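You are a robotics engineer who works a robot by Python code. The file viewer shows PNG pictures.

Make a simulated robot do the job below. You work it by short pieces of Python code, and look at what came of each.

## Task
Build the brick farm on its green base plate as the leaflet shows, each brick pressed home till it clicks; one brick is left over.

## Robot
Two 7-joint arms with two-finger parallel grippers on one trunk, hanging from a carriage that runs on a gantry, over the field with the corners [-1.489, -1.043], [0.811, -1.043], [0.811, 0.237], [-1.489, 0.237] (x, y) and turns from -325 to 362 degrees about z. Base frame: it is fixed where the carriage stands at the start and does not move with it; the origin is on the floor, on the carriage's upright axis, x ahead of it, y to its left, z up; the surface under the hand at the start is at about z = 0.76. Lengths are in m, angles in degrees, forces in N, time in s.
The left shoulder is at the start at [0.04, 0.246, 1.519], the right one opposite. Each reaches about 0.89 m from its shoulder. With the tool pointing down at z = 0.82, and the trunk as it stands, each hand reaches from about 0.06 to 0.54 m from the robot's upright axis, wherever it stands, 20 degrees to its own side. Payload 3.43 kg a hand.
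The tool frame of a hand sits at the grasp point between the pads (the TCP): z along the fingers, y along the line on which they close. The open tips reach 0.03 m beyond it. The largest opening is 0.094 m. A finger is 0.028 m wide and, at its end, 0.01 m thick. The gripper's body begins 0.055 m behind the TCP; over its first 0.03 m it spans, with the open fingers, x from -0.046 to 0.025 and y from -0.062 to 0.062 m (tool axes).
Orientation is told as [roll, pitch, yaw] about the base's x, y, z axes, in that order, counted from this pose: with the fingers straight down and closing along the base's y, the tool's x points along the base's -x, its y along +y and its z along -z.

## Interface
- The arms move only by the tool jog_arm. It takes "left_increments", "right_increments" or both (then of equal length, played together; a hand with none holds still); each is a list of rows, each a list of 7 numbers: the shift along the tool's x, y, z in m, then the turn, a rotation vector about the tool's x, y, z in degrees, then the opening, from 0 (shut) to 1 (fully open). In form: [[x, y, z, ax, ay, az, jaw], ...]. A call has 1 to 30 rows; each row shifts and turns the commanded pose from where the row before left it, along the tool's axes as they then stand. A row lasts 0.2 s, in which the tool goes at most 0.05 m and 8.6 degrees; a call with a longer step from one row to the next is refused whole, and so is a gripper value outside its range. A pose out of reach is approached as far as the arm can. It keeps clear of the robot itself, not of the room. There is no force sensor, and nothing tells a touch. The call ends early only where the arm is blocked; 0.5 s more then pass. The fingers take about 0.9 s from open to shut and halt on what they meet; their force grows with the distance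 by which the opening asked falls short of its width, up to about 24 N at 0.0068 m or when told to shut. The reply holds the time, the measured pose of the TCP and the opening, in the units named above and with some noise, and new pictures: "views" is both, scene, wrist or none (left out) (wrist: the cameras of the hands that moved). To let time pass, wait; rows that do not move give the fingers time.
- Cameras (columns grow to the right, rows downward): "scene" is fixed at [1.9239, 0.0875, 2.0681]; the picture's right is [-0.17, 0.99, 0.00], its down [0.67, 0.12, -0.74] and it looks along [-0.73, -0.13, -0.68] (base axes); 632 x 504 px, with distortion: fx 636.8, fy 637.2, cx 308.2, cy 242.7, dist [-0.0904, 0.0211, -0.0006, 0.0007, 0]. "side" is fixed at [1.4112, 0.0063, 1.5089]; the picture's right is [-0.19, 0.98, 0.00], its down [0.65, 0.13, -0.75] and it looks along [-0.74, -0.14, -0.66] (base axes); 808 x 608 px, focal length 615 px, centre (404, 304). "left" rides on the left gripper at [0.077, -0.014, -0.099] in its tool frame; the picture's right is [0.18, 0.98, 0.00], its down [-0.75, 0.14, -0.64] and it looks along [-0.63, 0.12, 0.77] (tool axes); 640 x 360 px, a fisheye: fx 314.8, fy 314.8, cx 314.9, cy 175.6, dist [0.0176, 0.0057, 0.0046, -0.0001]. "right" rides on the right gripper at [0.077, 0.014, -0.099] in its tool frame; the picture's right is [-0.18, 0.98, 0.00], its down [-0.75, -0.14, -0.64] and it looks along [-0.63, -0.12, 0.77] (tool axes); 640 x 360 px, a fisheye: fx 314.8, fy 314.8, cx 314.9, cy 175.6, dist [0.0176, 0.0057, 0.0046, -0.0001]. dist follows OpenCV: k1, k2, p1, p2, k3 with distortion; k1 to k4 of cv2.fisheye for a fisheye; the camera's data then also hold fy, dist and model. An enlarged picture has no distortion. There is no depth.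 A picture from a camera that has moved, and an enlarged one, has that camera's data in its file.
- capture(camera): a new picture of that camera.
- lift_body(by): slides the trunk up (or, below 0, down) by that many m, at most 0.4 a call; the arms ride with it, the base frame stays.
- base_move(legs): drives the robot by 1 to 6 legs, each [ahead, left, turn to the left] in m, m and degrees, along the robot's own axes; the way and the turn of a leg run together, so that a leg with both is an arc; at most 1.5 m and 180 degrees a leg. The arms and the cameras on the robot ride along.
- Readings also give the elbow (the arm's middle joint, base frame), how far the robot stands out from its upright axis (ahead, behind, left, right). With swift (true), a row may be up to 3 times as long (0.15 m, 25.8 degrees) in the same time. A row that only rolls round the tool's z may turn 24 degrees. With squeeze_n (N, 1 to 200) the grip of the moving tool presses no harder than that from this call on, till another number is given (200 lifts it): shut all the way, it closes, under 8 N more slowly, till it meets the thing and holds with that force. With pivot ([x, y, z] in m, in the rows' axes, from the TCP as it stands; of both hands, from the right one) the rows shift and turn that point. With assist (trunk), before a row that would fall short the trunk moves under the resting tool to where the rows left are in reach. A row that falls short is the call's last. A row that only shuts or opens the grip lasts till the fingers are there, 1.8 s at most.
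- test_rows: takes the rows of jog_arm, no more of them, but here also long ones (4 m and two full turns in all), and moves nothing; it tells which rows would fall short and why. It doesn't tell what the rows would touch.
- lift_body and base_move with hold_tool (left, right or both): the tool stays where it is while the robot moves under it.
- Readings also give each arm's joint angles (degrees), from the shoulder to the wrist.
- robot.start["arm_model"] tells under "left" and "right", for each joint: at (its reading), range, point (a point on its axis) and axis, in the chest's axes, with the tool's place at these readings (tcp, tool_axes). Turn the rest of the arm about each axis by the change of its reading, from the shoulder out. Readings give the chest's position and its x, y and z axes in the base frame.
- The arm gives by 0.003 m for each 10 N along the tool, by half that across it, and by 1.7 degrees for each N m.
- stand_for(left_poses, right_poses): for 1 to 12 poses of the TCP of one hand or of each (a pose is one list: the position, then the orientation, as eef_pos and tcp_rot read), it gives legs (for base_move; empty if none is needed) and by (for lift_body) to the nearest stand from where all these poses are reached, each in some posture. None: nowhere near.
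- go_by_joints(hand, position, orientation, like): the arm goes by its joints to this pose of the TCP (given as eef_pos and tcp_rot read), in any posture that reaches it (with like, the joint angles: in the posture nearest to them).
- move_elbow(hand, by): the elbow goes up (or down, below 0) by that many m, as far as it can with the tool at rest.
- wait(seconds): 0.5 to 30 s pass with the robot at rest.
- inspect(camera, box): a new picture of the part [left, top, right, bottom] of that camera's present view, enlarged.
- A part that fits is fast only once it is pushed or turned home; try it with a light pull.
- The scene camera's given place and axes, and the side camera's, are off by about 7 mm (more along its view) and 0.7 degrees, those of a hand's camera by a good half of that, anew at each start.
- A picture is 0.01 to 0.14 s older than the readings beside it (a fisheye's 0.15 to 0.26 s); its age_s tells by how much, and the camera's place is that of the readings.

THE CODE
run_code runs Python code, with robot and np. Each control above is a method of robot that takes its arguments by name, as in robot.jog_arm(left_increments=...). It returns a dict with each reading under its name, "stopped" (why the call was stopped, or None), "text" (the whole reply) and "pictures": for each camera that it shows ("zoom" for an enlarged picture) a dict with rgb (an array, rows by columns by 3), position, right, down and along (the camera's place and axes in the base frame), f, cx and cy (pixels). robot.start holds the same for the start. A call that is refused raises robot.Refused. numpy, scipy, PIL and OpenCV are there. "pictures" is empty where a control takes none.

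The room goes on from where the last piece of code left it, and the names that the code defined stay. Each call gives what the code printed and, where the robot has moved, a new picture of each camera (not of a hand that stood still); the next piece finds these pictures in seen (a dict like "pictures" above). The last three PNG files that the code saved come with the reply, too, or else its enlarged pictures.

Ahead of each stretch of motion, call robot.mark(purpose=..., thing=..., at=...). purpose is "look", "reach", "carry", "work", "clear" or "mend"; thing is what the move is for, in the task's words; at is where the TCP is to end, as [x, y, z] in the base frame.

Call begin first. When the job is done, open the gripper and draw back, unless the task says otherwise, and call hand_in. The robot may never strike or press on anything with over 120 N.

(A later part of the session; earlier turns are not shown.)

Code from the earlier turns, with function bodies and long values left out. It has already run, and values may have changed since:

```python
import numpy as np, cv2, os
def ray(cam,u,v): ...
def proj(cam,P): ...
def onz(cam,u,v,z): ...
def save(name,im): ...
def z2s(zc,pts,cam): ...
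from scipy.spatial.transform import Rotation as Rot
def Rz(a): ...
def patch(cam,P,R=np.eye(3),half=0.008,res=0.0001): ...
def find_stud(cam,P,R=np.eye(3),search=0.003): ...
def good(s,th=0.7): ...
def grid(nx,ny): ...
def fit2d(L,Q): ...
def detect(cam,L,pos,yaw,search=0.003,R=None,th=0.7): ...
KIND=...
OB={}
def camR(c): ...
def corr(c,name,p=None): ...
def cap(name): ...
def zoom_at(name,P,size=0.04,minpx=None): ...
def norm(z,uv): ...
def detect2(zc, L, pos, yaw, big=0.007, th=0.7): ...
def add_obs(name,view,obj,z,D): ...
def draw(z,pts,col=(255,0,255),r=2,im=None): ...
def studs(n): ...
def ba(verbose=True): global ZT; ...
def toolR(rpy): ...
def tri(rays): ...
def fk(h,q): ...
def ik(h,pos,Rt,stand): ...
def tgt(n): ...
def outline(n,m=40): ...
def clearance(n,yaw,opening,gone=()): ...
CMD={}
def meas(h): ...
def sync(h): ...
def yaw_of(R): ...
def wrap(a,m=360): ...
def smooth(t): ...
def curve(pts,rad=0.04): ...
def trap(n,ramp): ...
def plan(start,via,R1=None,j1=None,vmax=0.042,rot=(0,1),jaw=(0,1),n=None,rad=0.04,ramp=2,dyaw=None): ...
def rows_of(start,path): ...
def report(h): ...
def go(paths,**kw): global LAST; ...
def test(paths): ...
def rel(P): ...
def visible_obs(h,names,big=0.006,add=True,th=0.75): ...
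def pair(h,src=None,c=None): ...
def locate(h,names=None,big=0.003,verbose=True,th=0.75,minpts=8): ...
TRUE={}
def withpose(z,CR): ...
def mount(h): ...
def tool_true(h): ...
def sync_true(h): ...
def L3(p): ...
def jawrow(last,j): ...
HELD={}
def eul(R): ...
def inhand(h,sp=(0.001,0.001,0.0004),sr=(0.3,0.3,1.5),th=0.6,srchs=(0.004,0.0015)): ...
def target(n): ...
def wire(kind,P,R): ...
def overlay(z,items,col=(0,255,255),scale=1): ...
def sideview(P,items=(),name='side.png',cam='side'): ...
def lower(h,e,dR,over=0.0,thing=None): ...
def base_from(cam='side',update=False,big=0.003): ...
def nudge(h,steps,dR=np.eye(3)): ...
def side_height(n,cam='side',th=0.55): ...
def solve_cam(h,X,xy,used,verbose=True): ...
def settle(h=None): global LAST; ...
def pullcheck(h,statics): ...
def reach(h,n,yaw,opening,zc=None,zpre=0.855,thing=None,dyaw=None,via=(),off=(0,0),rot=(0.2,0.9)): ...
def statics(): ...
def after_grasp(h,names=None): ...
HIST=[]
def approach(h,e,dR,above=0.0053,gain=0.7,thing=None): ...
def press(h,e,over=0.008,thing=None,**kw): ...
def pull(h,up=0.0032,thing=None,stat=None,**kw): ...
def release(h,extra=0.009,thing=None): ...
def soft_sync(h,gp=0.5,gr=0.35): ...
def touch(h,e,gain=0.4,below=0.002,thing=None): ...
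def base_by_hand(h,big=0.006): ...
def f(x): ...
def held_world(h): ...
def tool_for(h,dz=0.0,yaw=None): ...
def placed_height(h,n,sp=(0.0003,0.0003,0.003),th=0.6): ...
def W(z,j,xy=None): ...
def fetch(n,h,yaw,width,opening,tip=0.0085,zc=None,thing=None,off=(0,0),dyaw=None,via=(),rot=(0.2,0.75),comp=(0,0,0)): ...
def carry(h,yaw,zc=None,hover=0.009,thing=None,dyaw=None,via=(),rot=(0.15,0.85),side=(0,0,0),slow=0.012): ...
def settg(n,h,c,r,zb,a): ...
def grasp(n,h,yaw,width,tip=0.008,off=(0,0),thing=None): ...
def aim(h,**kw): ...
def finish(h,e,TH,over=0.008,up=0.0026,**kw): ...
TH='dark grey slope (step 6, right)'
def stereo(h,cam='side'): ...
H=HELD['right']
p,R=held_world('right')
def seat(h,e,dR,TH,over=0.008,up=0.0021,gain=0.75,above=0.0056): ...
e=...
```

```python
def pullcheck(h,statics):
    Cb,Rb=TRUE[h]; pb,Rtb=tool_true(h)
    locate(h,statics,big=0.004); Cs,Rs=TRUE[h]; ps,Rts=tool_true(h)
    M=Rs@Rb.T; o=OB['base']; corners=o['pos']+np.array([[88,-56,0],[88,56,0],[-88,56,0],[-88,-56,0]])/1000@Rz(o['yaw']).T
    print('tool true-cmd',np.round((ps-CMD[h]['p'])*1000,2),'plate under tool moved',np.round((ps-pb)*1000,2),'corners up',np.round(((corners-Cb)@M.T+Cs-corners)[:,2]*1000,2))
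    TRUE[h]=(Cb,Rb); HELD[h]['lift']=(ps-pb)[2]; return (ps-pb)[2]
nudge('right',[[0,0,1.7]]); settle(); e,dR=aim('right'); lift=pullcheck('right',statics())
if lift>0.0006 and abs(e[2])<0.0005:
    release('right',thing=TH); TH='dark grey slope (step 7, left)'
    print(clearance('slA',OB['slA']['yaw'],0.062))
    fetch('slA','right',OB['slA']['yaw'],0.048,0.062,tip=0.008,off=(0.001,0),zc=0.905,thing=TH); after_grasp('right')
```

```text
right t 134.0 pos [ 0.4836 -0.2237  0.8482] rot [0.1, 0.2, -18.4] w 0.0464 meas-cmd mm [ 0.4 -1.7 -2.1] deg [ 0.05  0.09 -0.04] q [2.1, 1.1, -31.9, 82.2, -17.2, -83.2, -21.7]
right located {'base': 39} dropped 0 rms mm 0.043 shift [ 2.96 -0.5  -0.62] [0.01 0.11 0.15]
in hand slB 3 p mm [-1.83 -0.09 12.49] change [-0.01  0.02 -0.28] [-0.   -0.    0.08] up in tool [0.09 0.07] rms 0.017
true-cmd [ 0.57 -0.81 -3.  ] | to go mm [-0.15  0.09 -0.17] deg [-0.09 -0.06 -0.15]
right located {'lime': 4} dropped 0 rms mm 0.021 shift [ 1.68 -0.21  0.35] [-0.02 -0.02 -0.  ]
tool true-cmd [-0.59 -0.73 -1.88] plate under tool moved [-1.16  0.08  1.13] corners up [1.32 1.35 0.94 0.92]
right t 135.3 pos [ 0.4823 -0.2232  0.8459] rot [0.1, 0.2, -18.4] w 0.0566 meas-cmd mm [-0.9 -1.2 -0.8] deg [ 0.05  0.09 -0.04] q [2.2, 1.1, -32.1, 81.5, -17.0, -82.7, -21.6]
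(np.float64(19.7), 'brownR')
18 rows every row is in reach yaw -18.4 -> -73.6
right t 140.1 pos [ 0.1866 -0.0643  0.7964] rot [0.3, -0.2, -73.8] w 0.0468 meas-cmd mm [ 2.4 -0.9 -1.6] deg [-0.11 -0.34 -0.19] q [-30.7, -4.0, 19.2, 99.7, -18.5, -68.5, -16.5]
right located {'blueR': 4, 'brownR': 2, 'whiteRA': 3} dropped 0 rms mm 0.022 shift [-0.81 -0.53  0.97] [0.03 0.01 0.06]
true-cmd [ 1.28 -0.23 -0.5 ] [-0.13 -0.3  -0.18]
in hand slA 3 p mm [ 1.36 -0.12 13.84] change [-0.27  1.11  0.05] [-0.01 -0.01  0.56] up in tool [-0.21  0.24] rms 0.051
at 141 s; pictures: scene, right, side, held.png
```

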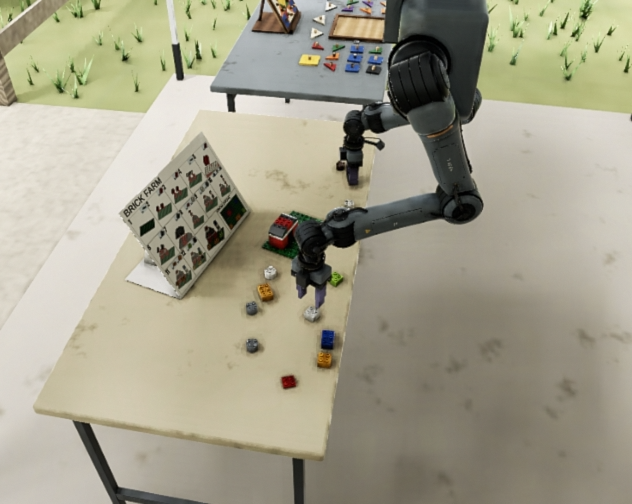

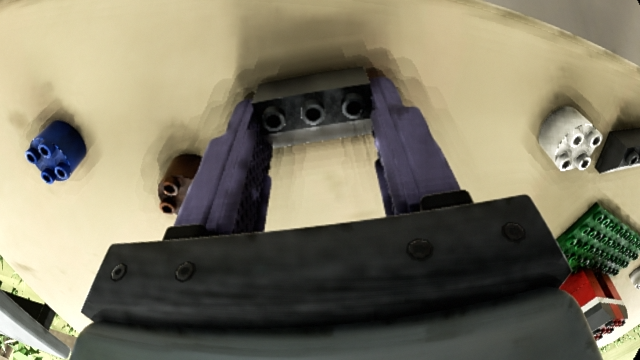

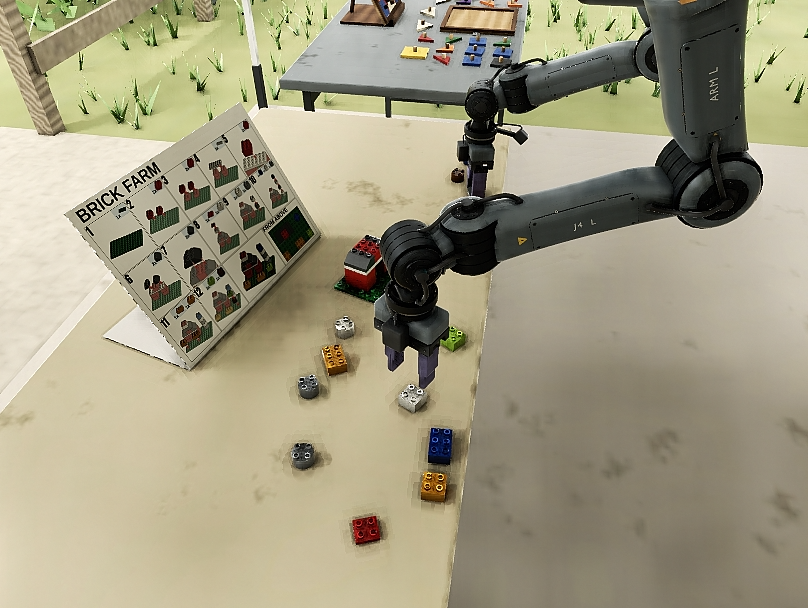

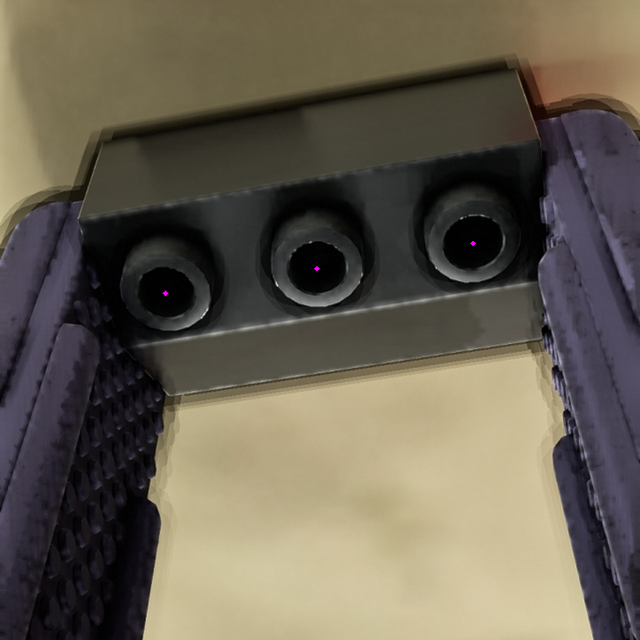

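```python
base_from(update=True,big=0.005); side_height('slD'); side_height('slB')
carry('right',-18,hover=0.011,thing=TH); settle(); e,dR=aim('right'); soft_sync('right',0.3,0.3); stereo('right')
```

```text
base by side 6 moved mm [-1.02 -0.68] deg -0.05 scale 1.0025 rms 0.12
slD side (stud, high by, aside) mm [(0.0, 0.27, -0.08), (1.0, 0.26, -0.17), (2.0, 0.29, -0.15)]
slB side (stud, high by, aside) mm [(1.0, 0.0, 0.08), (2.0, -0.02, 0.03)]
17 rows every row is in reach yaw -73.6 -> -17.7
right t 147.2 pos [ 0.5327 -0.2394  0.876 ] rot [0.5, -0.2, -18.0] w 0.0468 meas-cmd mm [ 1.5 -0.2 -2.6] deg [ 0.25 -0.07 -0.29] q [53.0, 5.1, -95.0, 69.0, -67.1, -30.5, 78.0]
right located {'base': 31} dropped 0 rms mm 0.05 shift [ 0.46 -1.27 -0.87] [0.04 0.06 0.07]
in hand slA 3 p mm [ 1.04 -0.11 14.34] change [-0.32  0.01  0.51] [-0.01 -0.   -0.16] up in tool [-0.2   0.23] rms 0.02
true-cmd [ 1.61 -0.06 -1.83] | to go mm [-1.96  0.07 -8.66] deg [-0.29  0.16  0.1 ]
right true-cmd mm [ 1.61 -0.06 -1.83] deg [ 0.28 -0.16 -0.25]
stereo minus estimate, tool axes mm [[0.52, 0.29, -0.96], [0.56, 0.17, -0.89]]
at 148 s; pictures: scene, right, side, held.png
```

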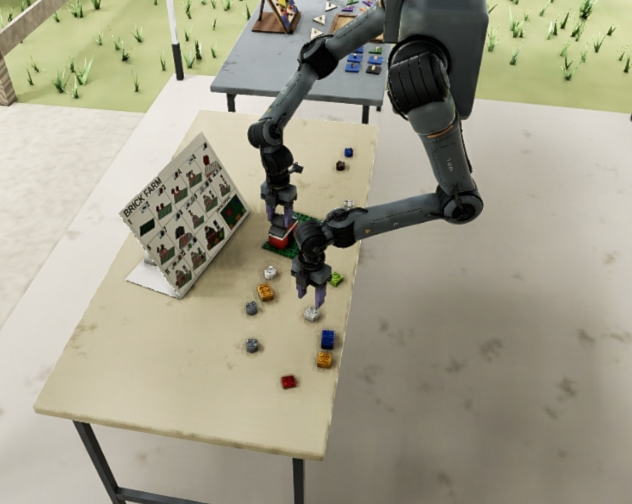

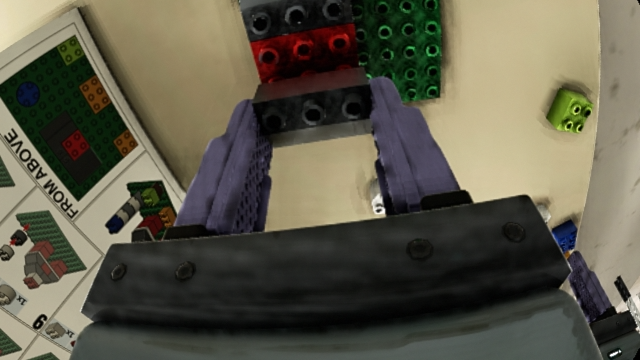

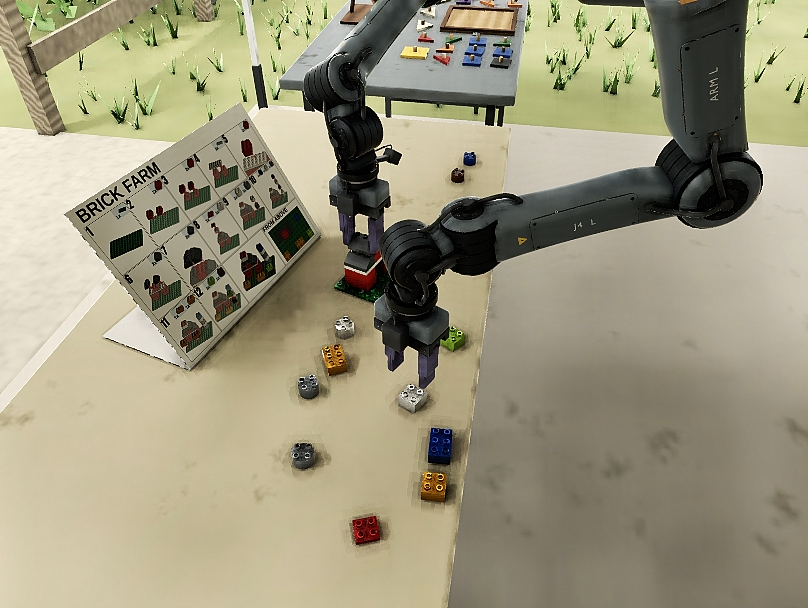

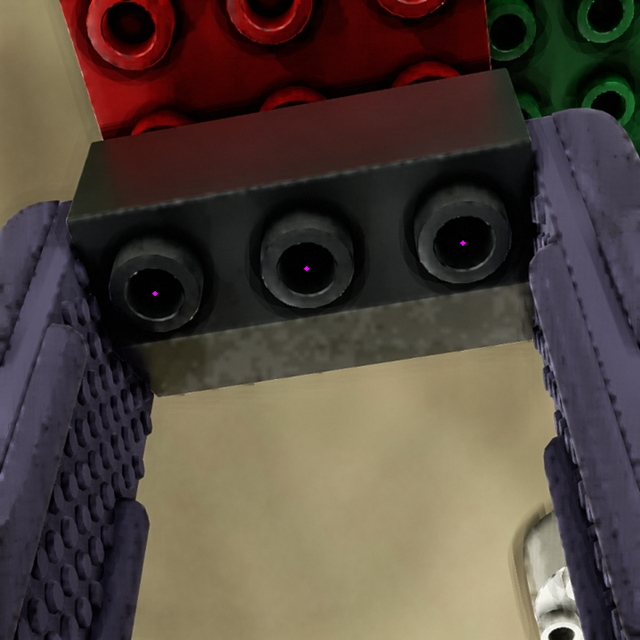

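```python
KW=dict(sp=(0.00012,0.001,0.003))
e,dR=aim('right'); e,dR=seat('right',e,dR,TH,gain=0.7,up=0.0028)
```

```text
right located {'base': 31} dropped 0 rms mm 0.049 shift [ 0.46 -1.27 -0.87] [0.04 0.06 0.07]
in hand slA 3 p mm [ 1.3  -0.07 13.9 ] change [-0.07  0.06  0.06] [-0.04 -0.   -0.18] up in tool [-0.21  0.2 ] rms 0.055
true-cmd [ 1.13 -0.04 -1.28] | to go mm [-1.73 -0.05 -9.11] deg [-0.32  0.17  0.07]
right t 148.2 pos [ 0.5307 -0.2393  0.8741] rot [0.0, -0.6, -17.4] w 0.0468 meas-cmd mm [ 0.2 -0.1 -0.5] deg [-0.11 -0.26  0.39] q [52.9, 5.7, -95.3, 69.6, -66.4, -30.9, 77.4]
right located {'base': 31} dropped 0 rms mm 0.054 shift [ 1.41 -1.49  0.1 ] [0.07 0.06 0.08]
in hand slA 3 p mm [ 1.31 -0.06 13.87] change [-0.05  0.06  0.03] [-0.03 -0.   -0.19] up in tool [-0.21  0.21] rms 0.045
true-cmd [-0.4  -0.11  0.31] | to go mm [ 0.99  0.12 -7.21] deg [ 0.27  0.29 -0.42]
commanded [-1.21 -0.04 -3.51] got [-2.72 -0.17 -1.9 ]
right t 149.4 pos [ 0.5311 -0.2401  0.8716] rot [0.2, -0.5, -17.5] w 0.0468 meas-cmd mm [ 0.1 -1.   1.7] deg [ 0.11 -0.22  0.29] q [52.7, 5.3, -95.4, 68.4, -65.8, -30.6, 76.7]
right located {'base': 32} dropped 0 rms mm 0.051 shift [ 0.56  0.44 -0.22] [ 0.1   0.09 -0.12]
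in hand slA 3 p mm [ 1.3  -0.06 13.89] change [-0.06  0.07  0.05] [-0.04 -0.   -0.18] up in tool [-0.21  0.2 ] rms 0.048
true-cmd [-0.23 -0.16  1.51] | to go mm [ 0.32  0.06 -3.68] deg [ 0.09  0.3  -0.21]
commanded [ 0.5   0.06 -4.71] got [ 0.67  0.07 -3.53]
right t 151.1 pos [ 0.5323 -0.2398  0.8655] rot [0.1, -0.4, -17.5] w 0.0465 meas-cmd mm [ 1.3 -0.7  7.3] deg [ 0.04 -0.09  0.29] q [52.3, 4.6, -95.7, 67.1, -65.2, -30.6, 75.9]
right located {'base': 33} dropped 0 rms mm 0.052 shift [ 0.76  0.64 -0.08] [ 0.06  0.06 -0.17]
in hand slA 3 p mm [ 1.35 -0.14 12.98] change [-0.01 -0.02 -0.86] [-0.02  0.   -0.03] up in tool [-0.21  0.22] rms 0.018
true-cmd [ 0.21 -0.42  8.28] | to go mm [0.01 0.38 0.31] deg [ 0.11  0.1  -0.02]
right t 152.6 pos [ 0.5299 -0.2391  0.8666] rot [0.0, -0.6, -17.6] w 0.0464 meas-cmd mm [-1.1  0.  -2. ] deg [-0.11 -0.25  0.19] q [52.3, 5.3, -95.6, 68.2, -65.2, -31.0, 76.1]
right located {'base': 33} dropped 0 rms mm 0.062 shift [ 1.78 -0.46 -1.46] [ 0.16  0.26 -0.24]
in hand slA 3 p mm [ 1.35 -0.16 12.98] change [-0.01 -0.04 -0.86] [-0.01  0.   -0.01] up in tool [-0.21  0.23] rms 0.01
true-cmd [ 0.11 -0.3  -2.07] | to go mm [0.1  0.29 0.28] deg [0.17 0.14 0.01]
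right located {'lime': 4, 'blue23': 4} dropped 0 rms mm 0.027 shift [ 0.48 -0.42 -0.86] [-0.01  0.1   0.04]
tool true-cmd [-0.77 -0.25 -1.19] plate under tool moved [-0.88  0.05  0.88] corners up [1.08 0.85 0.22 0.45]
gap change under pull mm 0.03
at 153 s; pictures: scene, right, side, held.png
```

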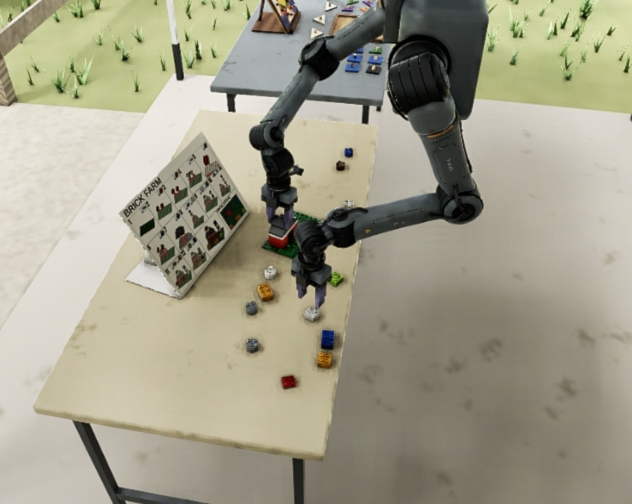

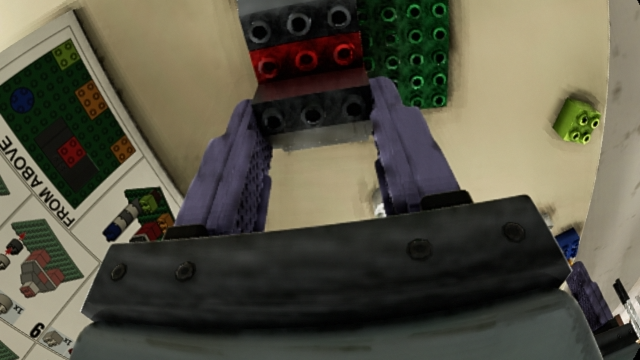

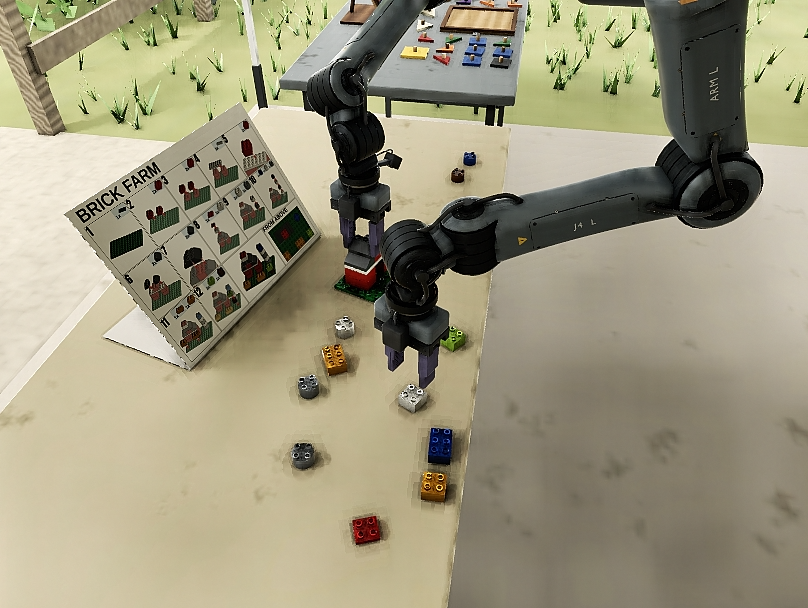

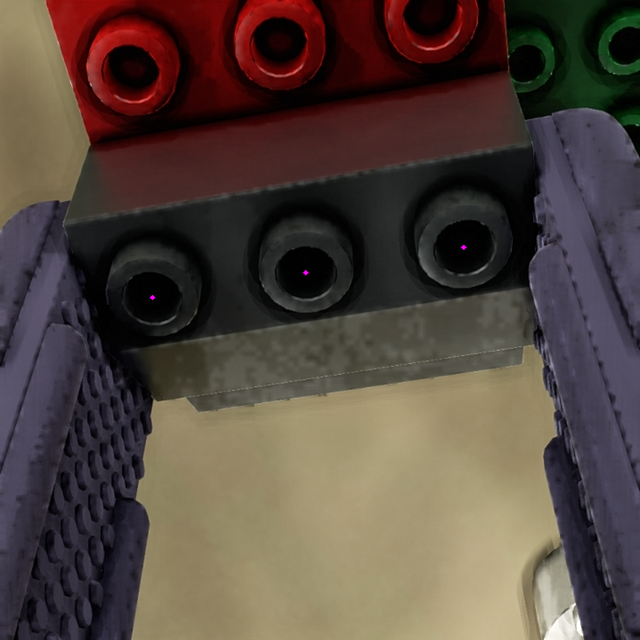

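```python
def dry(h,poses):
    path=[];c=CMD[h]
    for P,y in poses: path.append(dict(p=np.array(P,float),R=toolR([0,0,y]),j=0.6))
    print(robot.test_rows(**{h+'_increments':rows_of(c,path)})['text'])
p0=CMD['right']['p']; S=OB['slC']['pos']; T=tgt('slC')
for ya,yb in[(105.4,-18),(-74.6,-198)]:
    dry('right',[([*p0[:2],0.92],-18),([*S[:2],0.90],ya),([*S[:2],0.798],ya),([*S[:2],0.90],ya),([*T[:2],0.92],yb),(T+[0,0,0.0],yb)])
print(clearance('slC',OB['slC']['yaw'],0.062))
```

```text
every row is in reach
every row is in reach
(np.float64(14.5), 'whiteRA')
at 153 s; pictures: scene, side
```

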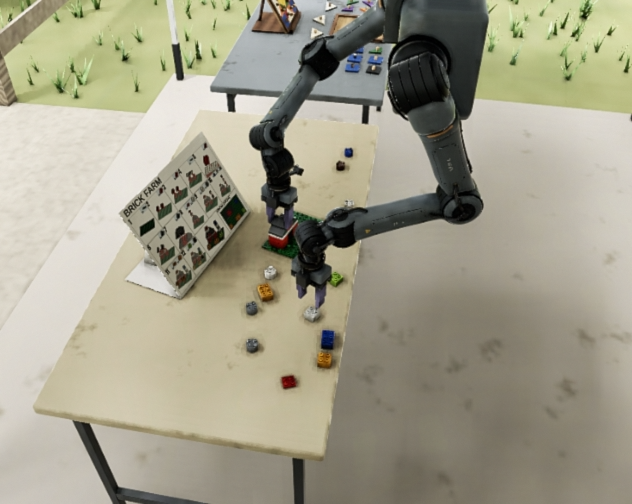

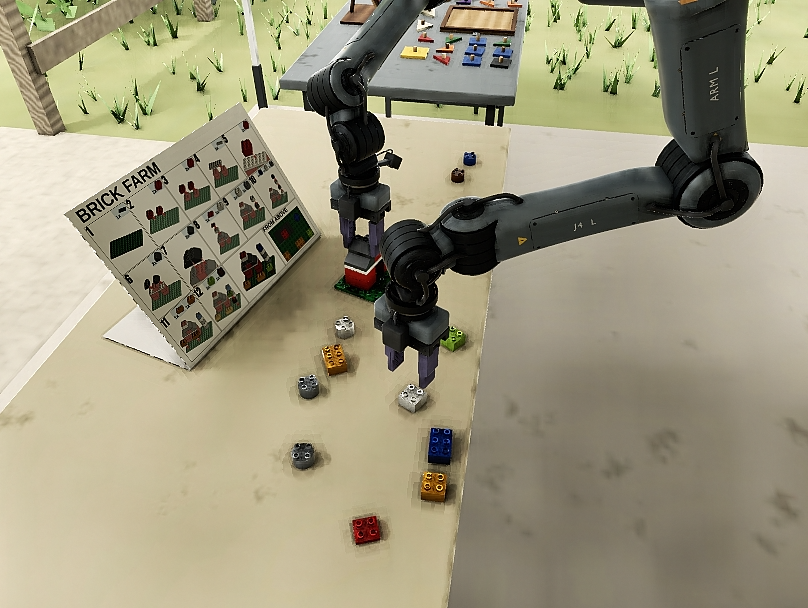

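```python
def approach(h,e,dR,above=0.0053,gain=0.7,thing=None):
    c=CMD[h]; d=np.array([gain*e[0],gain*e[1],min(0,e[2]+above)]); rv=Rot.from_matrix(dR).as_rotvec()
    rv[np.abs(rv)<np.radians(0.5)]=0; dR=Rot.from_rotvec(0.8*rv).as_matrix(); H=HELD[h]
    P=c['p']+d+c['R']@H['p']-dR@c['R']@H['p']
    robot.mark(purpose='carry',thing=thing or H['n'],at=L3(P))
    go({h:[dict(p=c['p']+(P-c['p'])*[0.7,0.7,0.5],R=dR@c['R'],j=c['j']),dict(p=P,R=dR@c['R'],j=c['j'])]}); settle()
    e2,dR2=aim(h); HIST.append((h,H['n'],d*1000,(e-e2)*1000)); print('commanded',np.round(d*1000,2),'got',np.round((e-e2)*1000,2)); return e2,dR2
def after_grasp(h,names=None):
    settle(); locate(h,names or statics()+['base'],big=0.004); pair(h); p,R=tool_true(h); H=HELD[h]; o=OB[H['n']]
    print('true-cmd',np.round((p-CMD[h]['p'])*1000,2),eul(R@CMD[h]['R'].T))
    H['p']=R.T@(o['pos']-p); H['R']=R.T@Rz(o['yaw'])
    inhand(h,sp=(0.001,0.001,0.00015),sr=(0.15,0.15,2)); H['p0'],H['R0']=H['p'].copy(),H['R'].copy()
release('right',thing=TH); TH='dark grey slope (step 7, right)'
fetch('slC','right',OB['slC']['yaw']+180,0.048,0.062,tip=0.008,off=(0.0015,0),zc=0.915,thing=TH,rot=(0.12,0.85))
base_from(update=True,big=0.005); side_height('slA'); after_grasp('right')
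```

```text
right t 154.2 pos [ 0.5311 -0.2411  0.8638] rot [0.0, -0.5, -17.6] w 0.0567 meas-cmd mm [ 0.1 -2.  -2.2] deg [-0.08 -0.16  0.19] q [52.1, 5.1, -95.7, 67.6, -64.8, -30.9, 75.7]
25 rows every row is in reach yaw -17.8 -> 105.4
right t 160.1 pos [ 0.407  -0.0607  0.7978] rot [-0.1, -0.1, 105.4] w 0.0468 meas-cmd mm [ 1.5 -2.1 -0.2] deg [ 0.12 -0.07  0.01] q [52.0, 19.6, -126.8, 94.7, -40.7, -39.0, -34.9]
base by side 8 moved mm [-0.99 -0.72] deg 0.26 scale 1.0021 rms 0.12
slA side (stud, high by, aside) mm [(0.0, 0.14, 0.02), (1.0, 0.17, -0.06), (2.0, 0.22, -0.1)]
right located {'whiteRA': 3} dropped 0 rms mm 0.019 shift [0.16 2.49 0.25] [ 0.03  0.   -0.01]
true-cmd [ 1.53 -0.92 -0.02] [ 0.11 -0.14 -0.09]
in hand slC 3 p mm [-2.8  -0.   14.28] change [-0.03 -1.28 -0.01] [ 0.   -0.    0.16] up in tool [-0.07 -0.16] rms 0.01
at 161 s; pictures: scene, right, side, held.png
```

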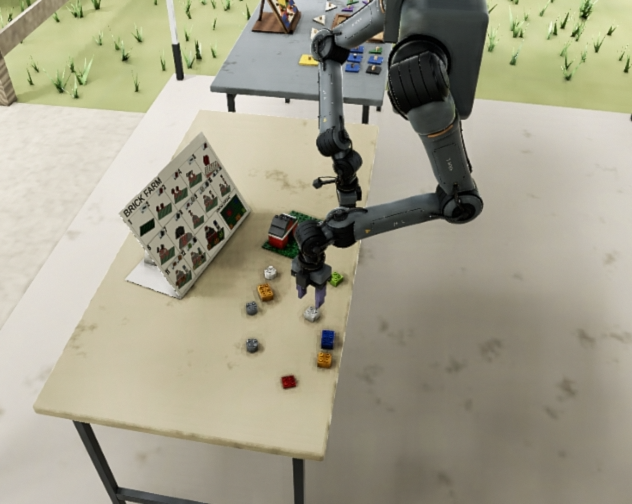

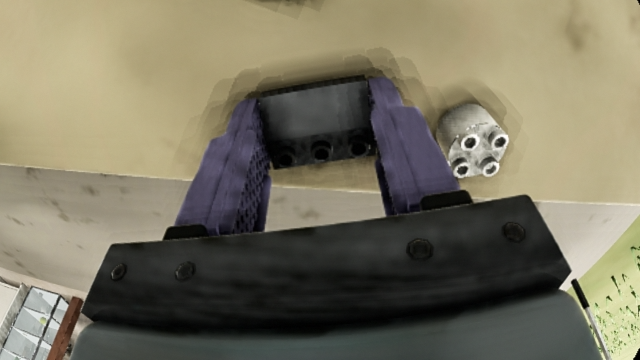

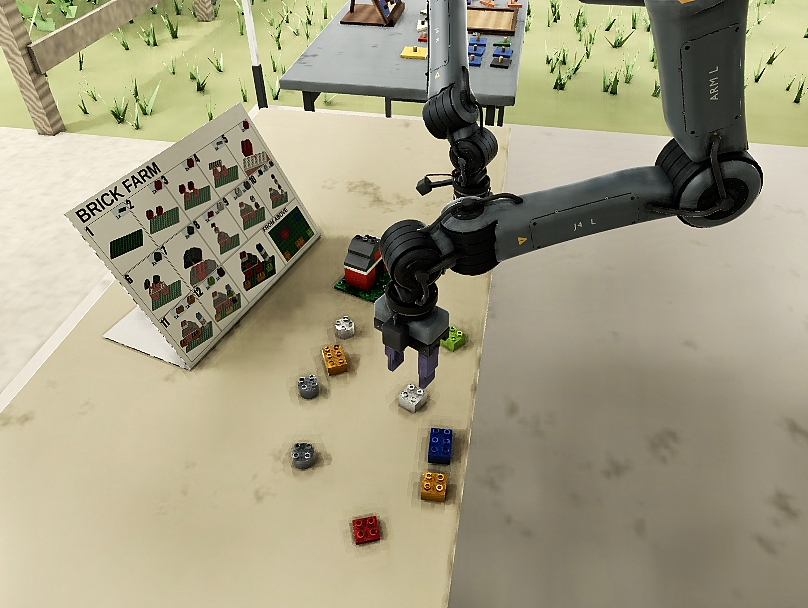

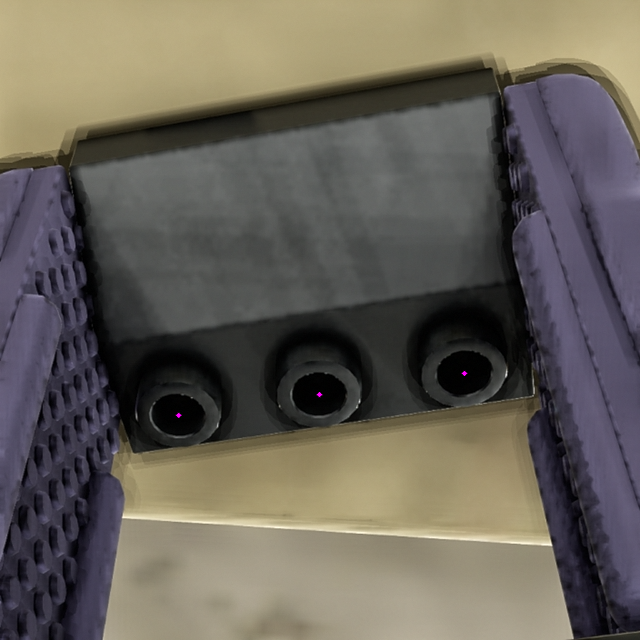

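```python
carry('right',-18,hover=0.011,thing=TH,side=(-0.0045,0,0),rot=(0.1,0.8)); settle(); e,dR=aim('right'); soft_sync('right',0.3,0.3); stereo('right')
```

```text
24 rows every row is in reach yaw 105.4 -> -17.8
right t 165.7 pos [ 0.4928 -0.2287  0.8797] rot [-0.1, -0.1, -17.4] w 0.0468 meas-cmd mm [ 1.1 -1.3  0.6] deg [ 0.05 -0.05  0.37] q [54.1, 12.1, -97.5, 78.1, -66.4, -31.0, 80.1]
right located {'base': 37} dropped 0 rms mm 0.048 shift [1.13 0.87 0.25] [0.03 0.09 0.03]
in hand slC 3 p mm [-2.82 -0.19 14.24] change [-0.02 -0.18 -0.03] [-0.01 -0.   -0.12] up in tool [-0.07 -0.17] rms 0.02
true-cmd [ 0.52 -0.85  0.3 ] | to go mm [  3.79  -0.36 -11.34] deg [-0.01  0.04 -0.48]
right true-cmd mm [ 0.52 -0.85  0.3 ] deg [ 0.   -0.04  0.37]
stereo minus estimate, tool axes mm [[0.26, 0.01, -0.34], [0.27, 0.08, -0.3], [0.16, 0.11, -0.22]]
at 166 s; pictures: scene, right, side, held.png
```

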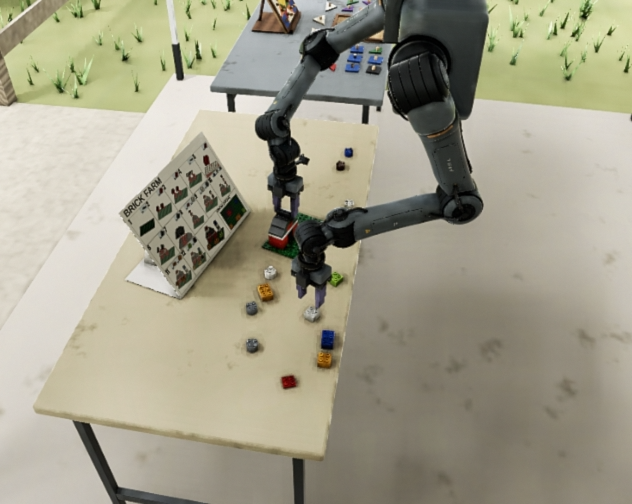

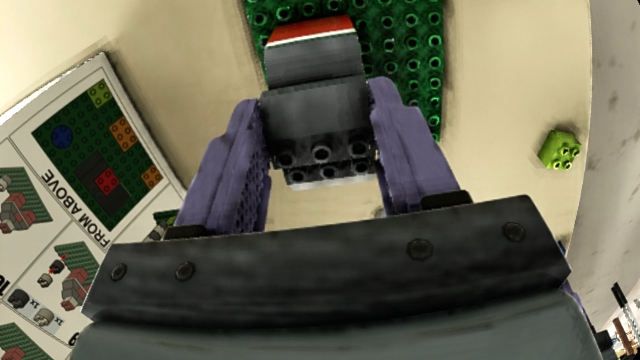

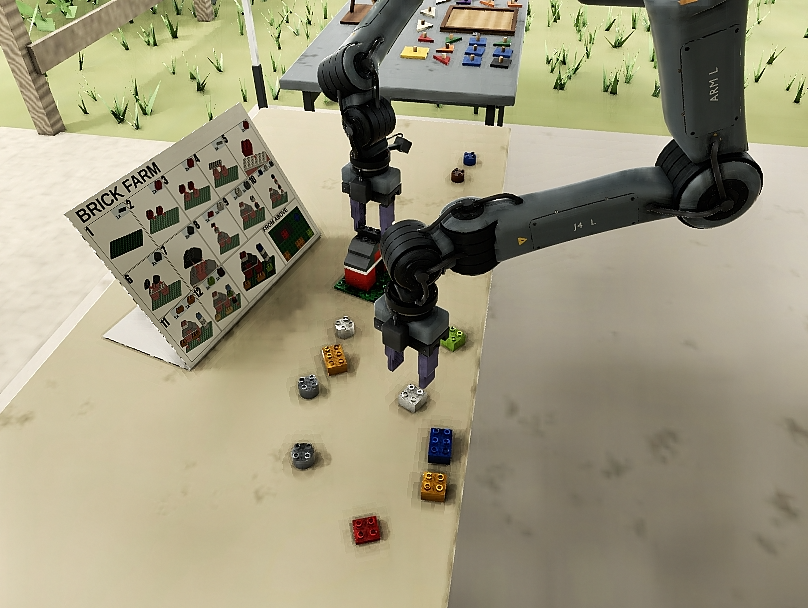

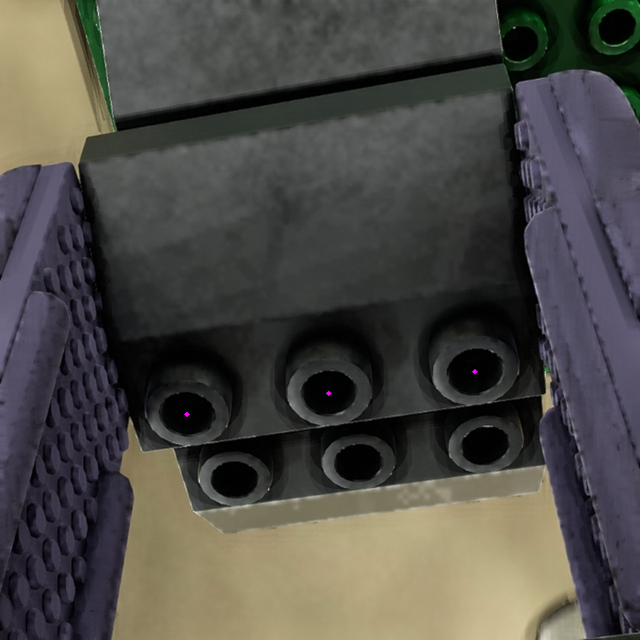

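```python
e,dR=seat('right',e,Rz(-0.51),TH,gain=0.8,up=0.003,above=0.006)
```

```text
right t 166.9 pos [ 0.4949 -0.2295  0.872 ] rot [-0.1, 0.0, -17.8] w 0.0468 meas-cmd mm [ 0.  -1.6 -1.8] deg [0.08 0.06 0.27] q [53.6, 11.4, -97.6, 76.6, -65.6, -31.0, 79.7]
right located {'base': 36} dropped 0 rms mm 0.045 shift [ 0.7  -0.68  0.44] [-0.03  0.08  0.02]
in hand slC 3 p mm [-2.82 -0.17 14.24] change [-0.02 -0.17 -0.03] [-0.01 -0.   -0.11] up in tool [-0.07 -0.17] rms 0.021
true-cmd [ 0.31 -0.85 -0.49] | to go mm [ 0.8   0.15 -5.29] deg [-0.08  0.06  0.02]
commanded [ 3.03 -0.29 -5.34] got [ 2.98 -0.51 -6.05]
right t 168.1 pos [ 0.4947 -0.229   0.8701] rot [0.0, 0.0, -17.8] w 0.0468 meas-cmd mm [-0.6 -1.2 -0.9] deg [0.17 0.03 0.27] q [53.5, 11.2, -97.7, 76.2, -65.4, -30.9, 79.5]
right located {'base': 37} dropped 0 rms mm 0.043 shift [ 1.02 -1.12  0.69] [-0.    0.18  0.02]
in hand slC 3 p mm [-2.82 -0.17 14.24] change [-0.01 -0.17 -0.04] [-0.01 -0.   -0.12] up in tool [-0.07 -0.17] rms 0.017
true-cmd [ 0.71 -0.99  0.68] | to go mm [ 0.01  0.19 -3.68] deg [-0.13  0.01 -0.07]
commanded [ 0.4   0.08 -2.79] got [ 0.79 -0.04 -1.61]
right t 169.6 pos [ 0.4963 -0.2289  0.8672] rot [0.0, -0.1, -17.7] w 0.0467 meas-cmd mm [ 1.  -1.1  7.9] deg [ 0.14 -0.07  0.37] q [53.1, 11.0, -97.8, 75.4, -64.7, -30.9, 78.7]
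right located {'base': 38} dropped 0 rms mm 0.053 shift [ 0.5  -0.09  1.14] [0.07 0.05 0.02]
in hand slC 3 p mm [-2.82 -0.15 13.99] change [-0.01 -0.14 -0.29] [ 0.01 -0.   -0.23] up in tool [-0.07 -0.15] rms 0.026
true-cmd [ 0.71 -1.02  8.58] | to go mm [-0.03  0.19 -0.15] deg [-0.12  0.16 -0.29]
right t 171.2 pos [ 0.4947 -0.2283  0.8693] rot [-0.1, 0.0, -17.8] w 0.0464 meas-cmd mm [-0.6 -0.5 -1. ] deg [0.08 0.06 0.27] q [53.2, 11.4, -97.6, 76.2, -65.2, -31.2, 79.2]
right located {'base': 37} dropped 0 rms mm 0.049 shift [ 1.22  0.93 -1.91] [ 0.07 -0.02  0.21]
in hand slC 3 p mm [-2.82 -0.16 13.99] change [-0.01 -0.16 -0.29] [ 0.  -0.  -0.2] up in tool [-0.07 -0.15] rms 0.023
true-cmd [ 0.71 -0.89 -2.35] | to go mm [-0.03  0.09 -0.22] deg [-0.08  0.16 -0.26]
right located {'lime': 4} dropped 0 rms mm 0.01 shift [-0.19  1.54 -0.14] [0.02 0.01 0.05]
tool true-cmd [-0.84 -0.56 -0.58] plate under tool moved [-1.55  0.34  1.77] corners up [1.79 1.67 1.7  1.82]
gap change under pull mm 0.07
at 172 s; pictures: scene, right, side, held.png
```

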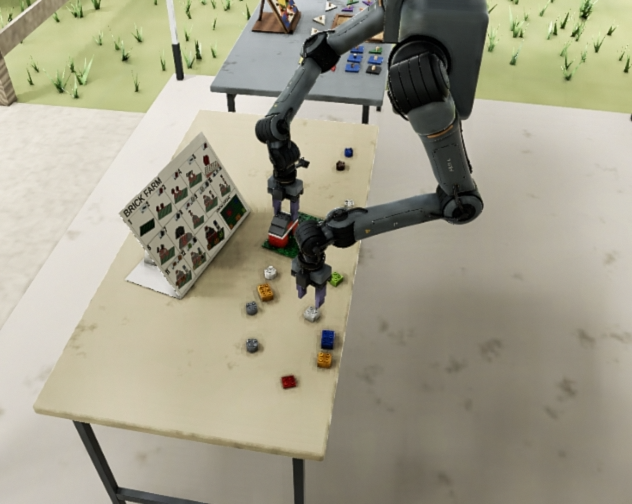

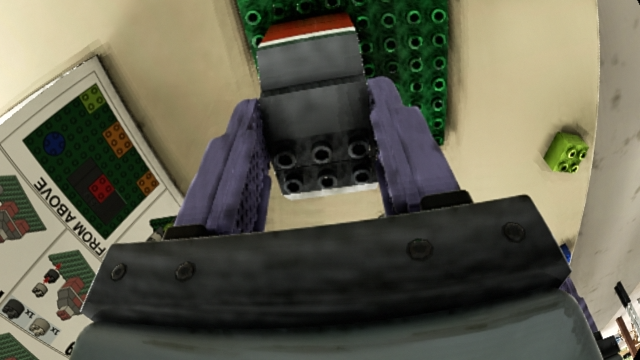

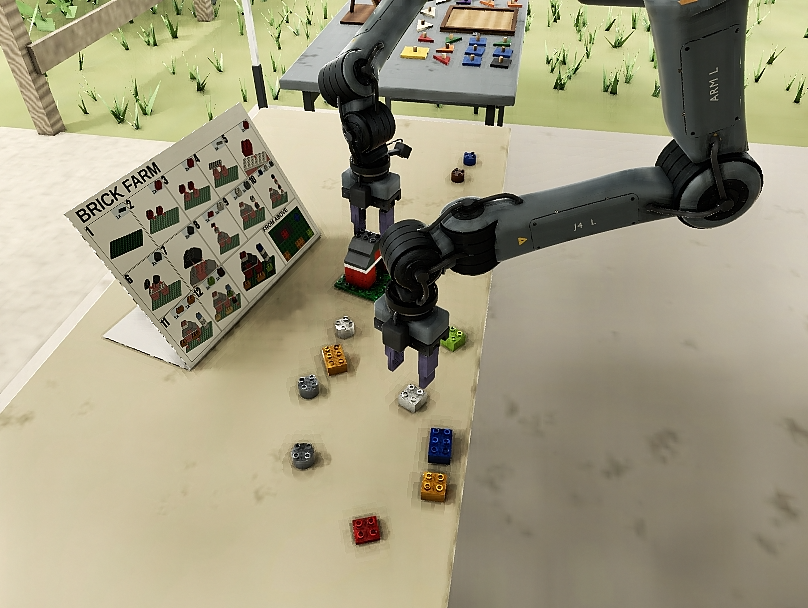

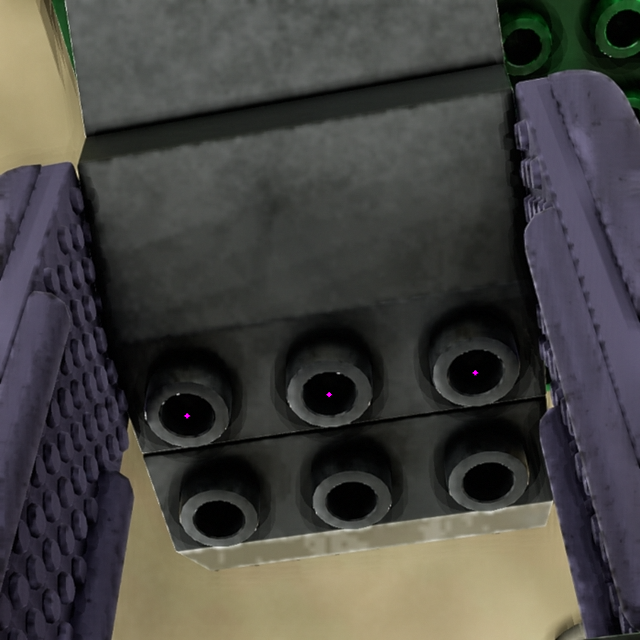

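```python
release('right',thing=TH)
reach('right','whiteRA',OB['whiteRA']['yaw']-180,0.046,zc=0.915,thing='white round brick (step 9)')
TH='white 2x2 brick (step 8)'
locate('left',statics(),big=0.004); soft_sync('left',0.2,0.3)
grasp('white22','left',OB['white22']['yaw']-90,0.032,tip=0.009,thing=TH); after_grasp('left')
base_from(update=True,big=0.005); side_height('slA'); side_height('slC')
carry('left',-18,hover=0.010,thing=TH); settle(); e,dR=aim('left'); soft_sync('left',0.3,0.3); stereo('left')
```

```text
right t 172.5 pos [ 0.4939 -0.2296  0.8664] rot [-0.1, 0.0, -17.8] w 0.0567 meas-cmd mm [-1.4 -1.8 -1.1] deg [0.08 0.06 0.27] q [53.1, 11.3, -97.7, 75.6, -64.7, -31.1, 78.7]
12 rows every row is in reach yaw -18.1 -> -81.9
right t 175.3 pos [ 0.3286 -0.0561  0.8562] rot [0.2, 0.0, -82.0] w 0.0459 meas-cmd mm [-0.8 -0.6  1.2] deg [ 0.03 -0.2  -0.09] q [33.9, 45.8, -95.8, 110.7, -50.7, -50.3, 131.0]
left located {'or23': 6, 'greyRA': 4, 'white22': 4, 'blue23': 3} dropped 0 rms mm 0.017 shift [-1.58 -0.33  0.01] [0.04 0.05 0.05]
left true-cmd mm [ 2.04 -1.94  3.28] deg [-0.03  0.09 -0.09]
left t 177.6 pos [ 0.8066 -0.0975  0.7978] rot [-0.1, -0.1, -26.3] w 0.0308 meas-cmd mm [ 0.6  0.1 -1.2] deg [-0.13 -0.05 -0.12] q [-24.2, -10.3, 13.5, 97.5, 10.9, -71.2, 35.7]
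left located {'or23': 6, 'greyRA': 4, 'blue23': 5} dropped 0 rms mm 0.015 shift [-1.07 -0.09 -0.4 ] [-0.05  0.05  0.02]
true-cmd [ 1.23 -0.18 -0.32] [-0.04  0.15 -0.14]
in hand white22 4 p mm [ 1.03 -0.22 14.98] change [-0.12  0.14 -0.  ] [ 0.   -0.04  0.31] up in tool [ 0.15 -0.09] rms 0.056
base by side 26 moved mm [-1.47  0.01] deg -0.08 scale 1.0005 rms 0.12
slA side (stud, high by, aside) mm [(0.0, 0.18, 0.01), (1.0, 0.13, -0.08), (2.0, 0.05, -0.03)]
slC side (stud, high by, aside) mm [(0.0, 0.0, 0.07), (1.0, 0.02, 0.06), (2.0, 0.03, 0.0)]
15 rows every row is in reach yaw -26.2 -> -17.7
left t 181.4 pos [ 0.5152 -0.2258  0.895 ] rot [0.0, 0.0, -17.9] w 0.0308 meas-cmd mm [-0.7  1.3 -3. ] deg [ 0.04 -0.17 -0.15] q [3.3, -2.8, -41.3, 86.1, 24.3, -90.5, 88.1]
left located {'base': 39} dropped 0 rms mm 0.049 shift [-1.53 -0.44 -0.14] [0.06 0.07 0.14]
in hand white22 3 p mm [ 1.01 -0.27 14.94] change [-0.03 -0.05 -0.04] [ 0.   -0.04 -0.35] up in tool [ 0.19 -0.1 ] rms 0.091
true-cmd [ 0.    0.52 -1.83] | to go mm [-0.03 -0.5  -8.21] deg [-0.11  0.07 -0.17]
left true-cmd mm [ 0.    0.52 -1.83] deg [ 0.13 -0.04 -0.18]
stereo minus estimate, tool axes mm [[0.41, 0.19, -0.48], [0.39, -0.05, -0.45]]
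at 182 s; pictures: scene, right, left, side, held.png
```

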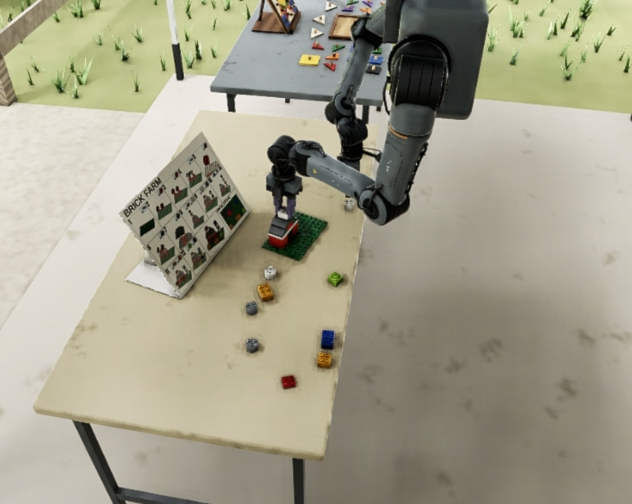

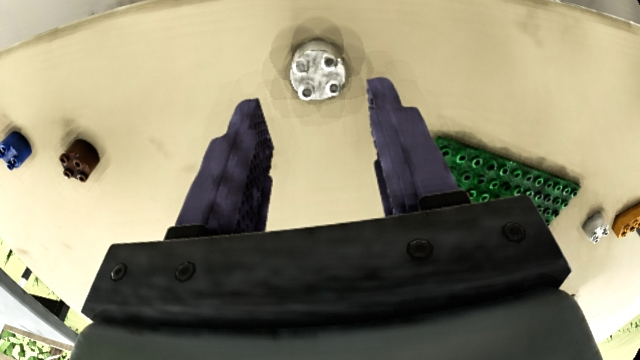

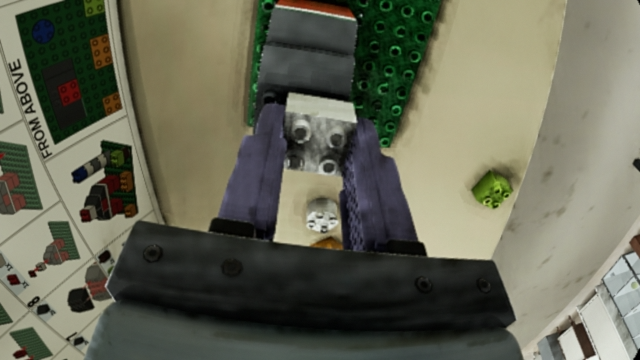

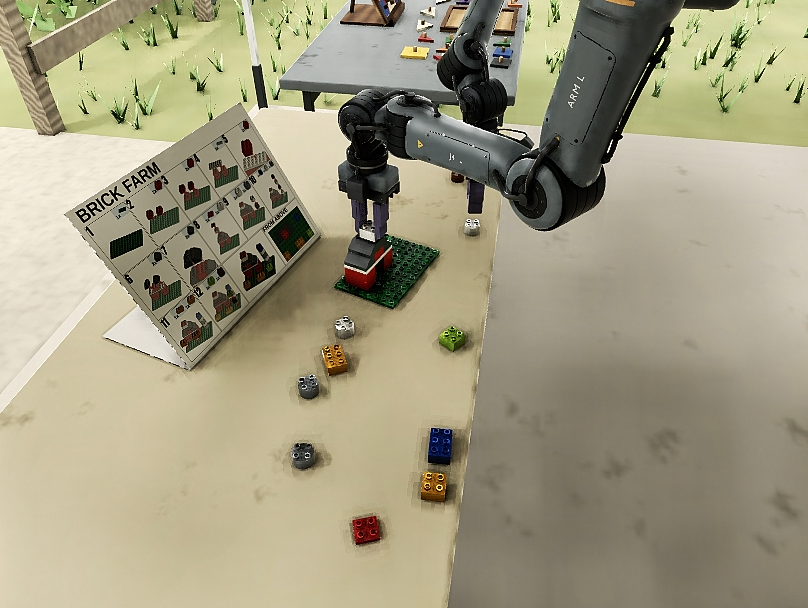

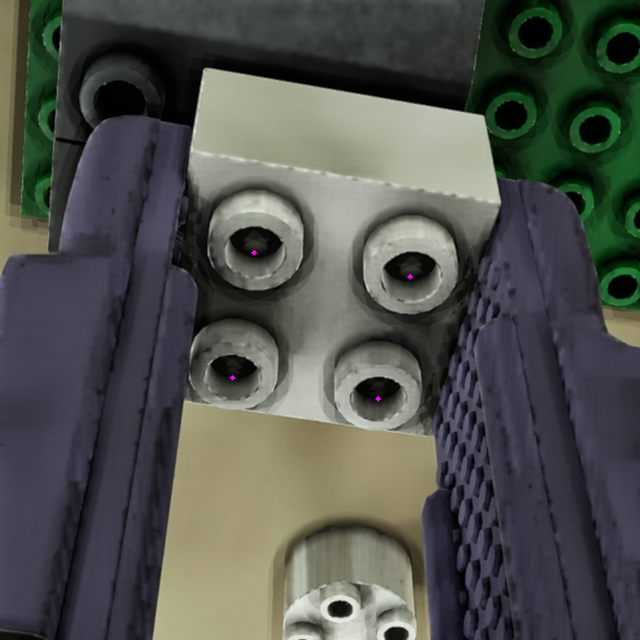

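```python
e,dR=seat('left',e,dR,TH,gain=0.7,up=0.0024,over=0.007)
```

```text
left t 182.6 pos [ 0.5161 -0.2271  0.8945] rot [0.1, 0.0, -17.9] w 0.0308 meas-cmd mm [ 0.2  0.1 -0.3] deg [ 0.1  -0.19 -0.1 ] q [3.3, -2.8, -41.1, 85.8, 24.3, -90.2, 88.0]
left located {'base': 39} dropped 0 rms mm 0.041 shift [-1.56  0.1  -0.89] [ 0.05  0.11 -0.02]
in hand white22 3 p mm [ 1.01 -0.27 14.94] change [-0.03 -0.05 -0.04] [-0.01 -0.04 -0.32] up in tool [ 0.19 -0.1 ] rms 0.082
true-cmd [ 0.12  0.84 -0.3 ] | to go mm [-0.14 -0.6  -6.57] deg [-0.05  0.16 -0.15]
commanded [-0.02 -0.35 -2.61] got [ 0.12  0.1  -1.64]
left t 183.7 pos [ 0.5165 -0.227   0.8915] rot [0.1, 0.0, -17.9] w 0.0308 meas-cmd mm [0.7 0.5 0.8] deg [ 0.1  -0.19 -0.1 ] q [3.3, -3.1, -41.0, 85.1, 24.2, -89.7, 88.0]
left located {'base': 39} dropped 0 rms mm 0.037 shift [-1.11 -0.36 -1.81] [0.05 0.12 0.1 ]
in hand white22 3 p mm [ 1.01 -0.25 14.96] change [-0.03 -0.03 -0.02] [ 0.   -0.05 -0.31] up in tool [ 0.2  -0.09] rms 0.091
true-cmd [0.1  0.28 0.97] | to go mm [-0.07  0.2  -3.76] deg [-0.14  0.19 -0.15]
commanded [-0.07 -0.3  -4.07] got [-0.08 -0.8  -2.81]
left t 185.2 pos [ 0.5155 -0.2281  0.8877] rot [0.1, 0.0, -17.9] w 0.0309 meas-cmd mm [-0.3 -0.6  7.7] deg [ 0.1  -0.19 -0.1 ] q [3.3, -3.4, -40.6, 84.3, 24.1, -89.0, 87.7]
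left located {'base': 40} dropped 0 rms mm 0.049 shift [-0.69 -0.26 -0.95] [0.11 0.04 0.09]
in hand white22 3 p mm [ 1.02 -0.13 14.89] change [-0.01  0.09 -0.09] [ 0.05 -0.14 -0.35] up in tool [ 0.29 -0.05] rms 0.128
true-cmd [-0.01  0.26  7.97] | to go mm [ 0.03  0.1  -0.06] deg [-0.09  0.24 -0.16]
left t 186.8 pos [ 0.5154 -0.2278  0.8881] rot [0.1, 0.0, -17.8] w 0.0308 meas-cmd mm [-0.4 -0.3 -1.3] deg [ 0.1  -0.19  0.  ] q [3.2, -3.2, -40.8, 84.6, 24.3, -89.1, 87.7]
left located {'base': 40} dropped 0 rms mm 0.046 shift [-0.38 -0.32 -0.59] [0.12 0.08 0.1 ]
in hand white22 3 p mm [ 1.02 -0.2  14.84] change [-0.02  0.02 -0.14] [ 0.04 -0.1  -0.4 ] up in tool [ 0.25 -0.06] rms 0.106
true-cmd [ 0.04  0.37 -1.41] | to go mm [ 0.    0.07 -0.13] deg [-0.08  0.18 -0.22]
left located {'whiteRB': 4, 'lime': 4} dropped 0 rms mm 0.017 shift [-0.94  0.49  0.19] [-0.02 -0.    0.08]
tool true-cmd [-0.39  0.92 -0.5 ] plate under tool moved [-0.43  0.55  0.91] corners up [1.1  0.89 0.53 0.74]
gap change under pull mm 0.07
at 187 s; pictures: scene, left, side, held.png
```

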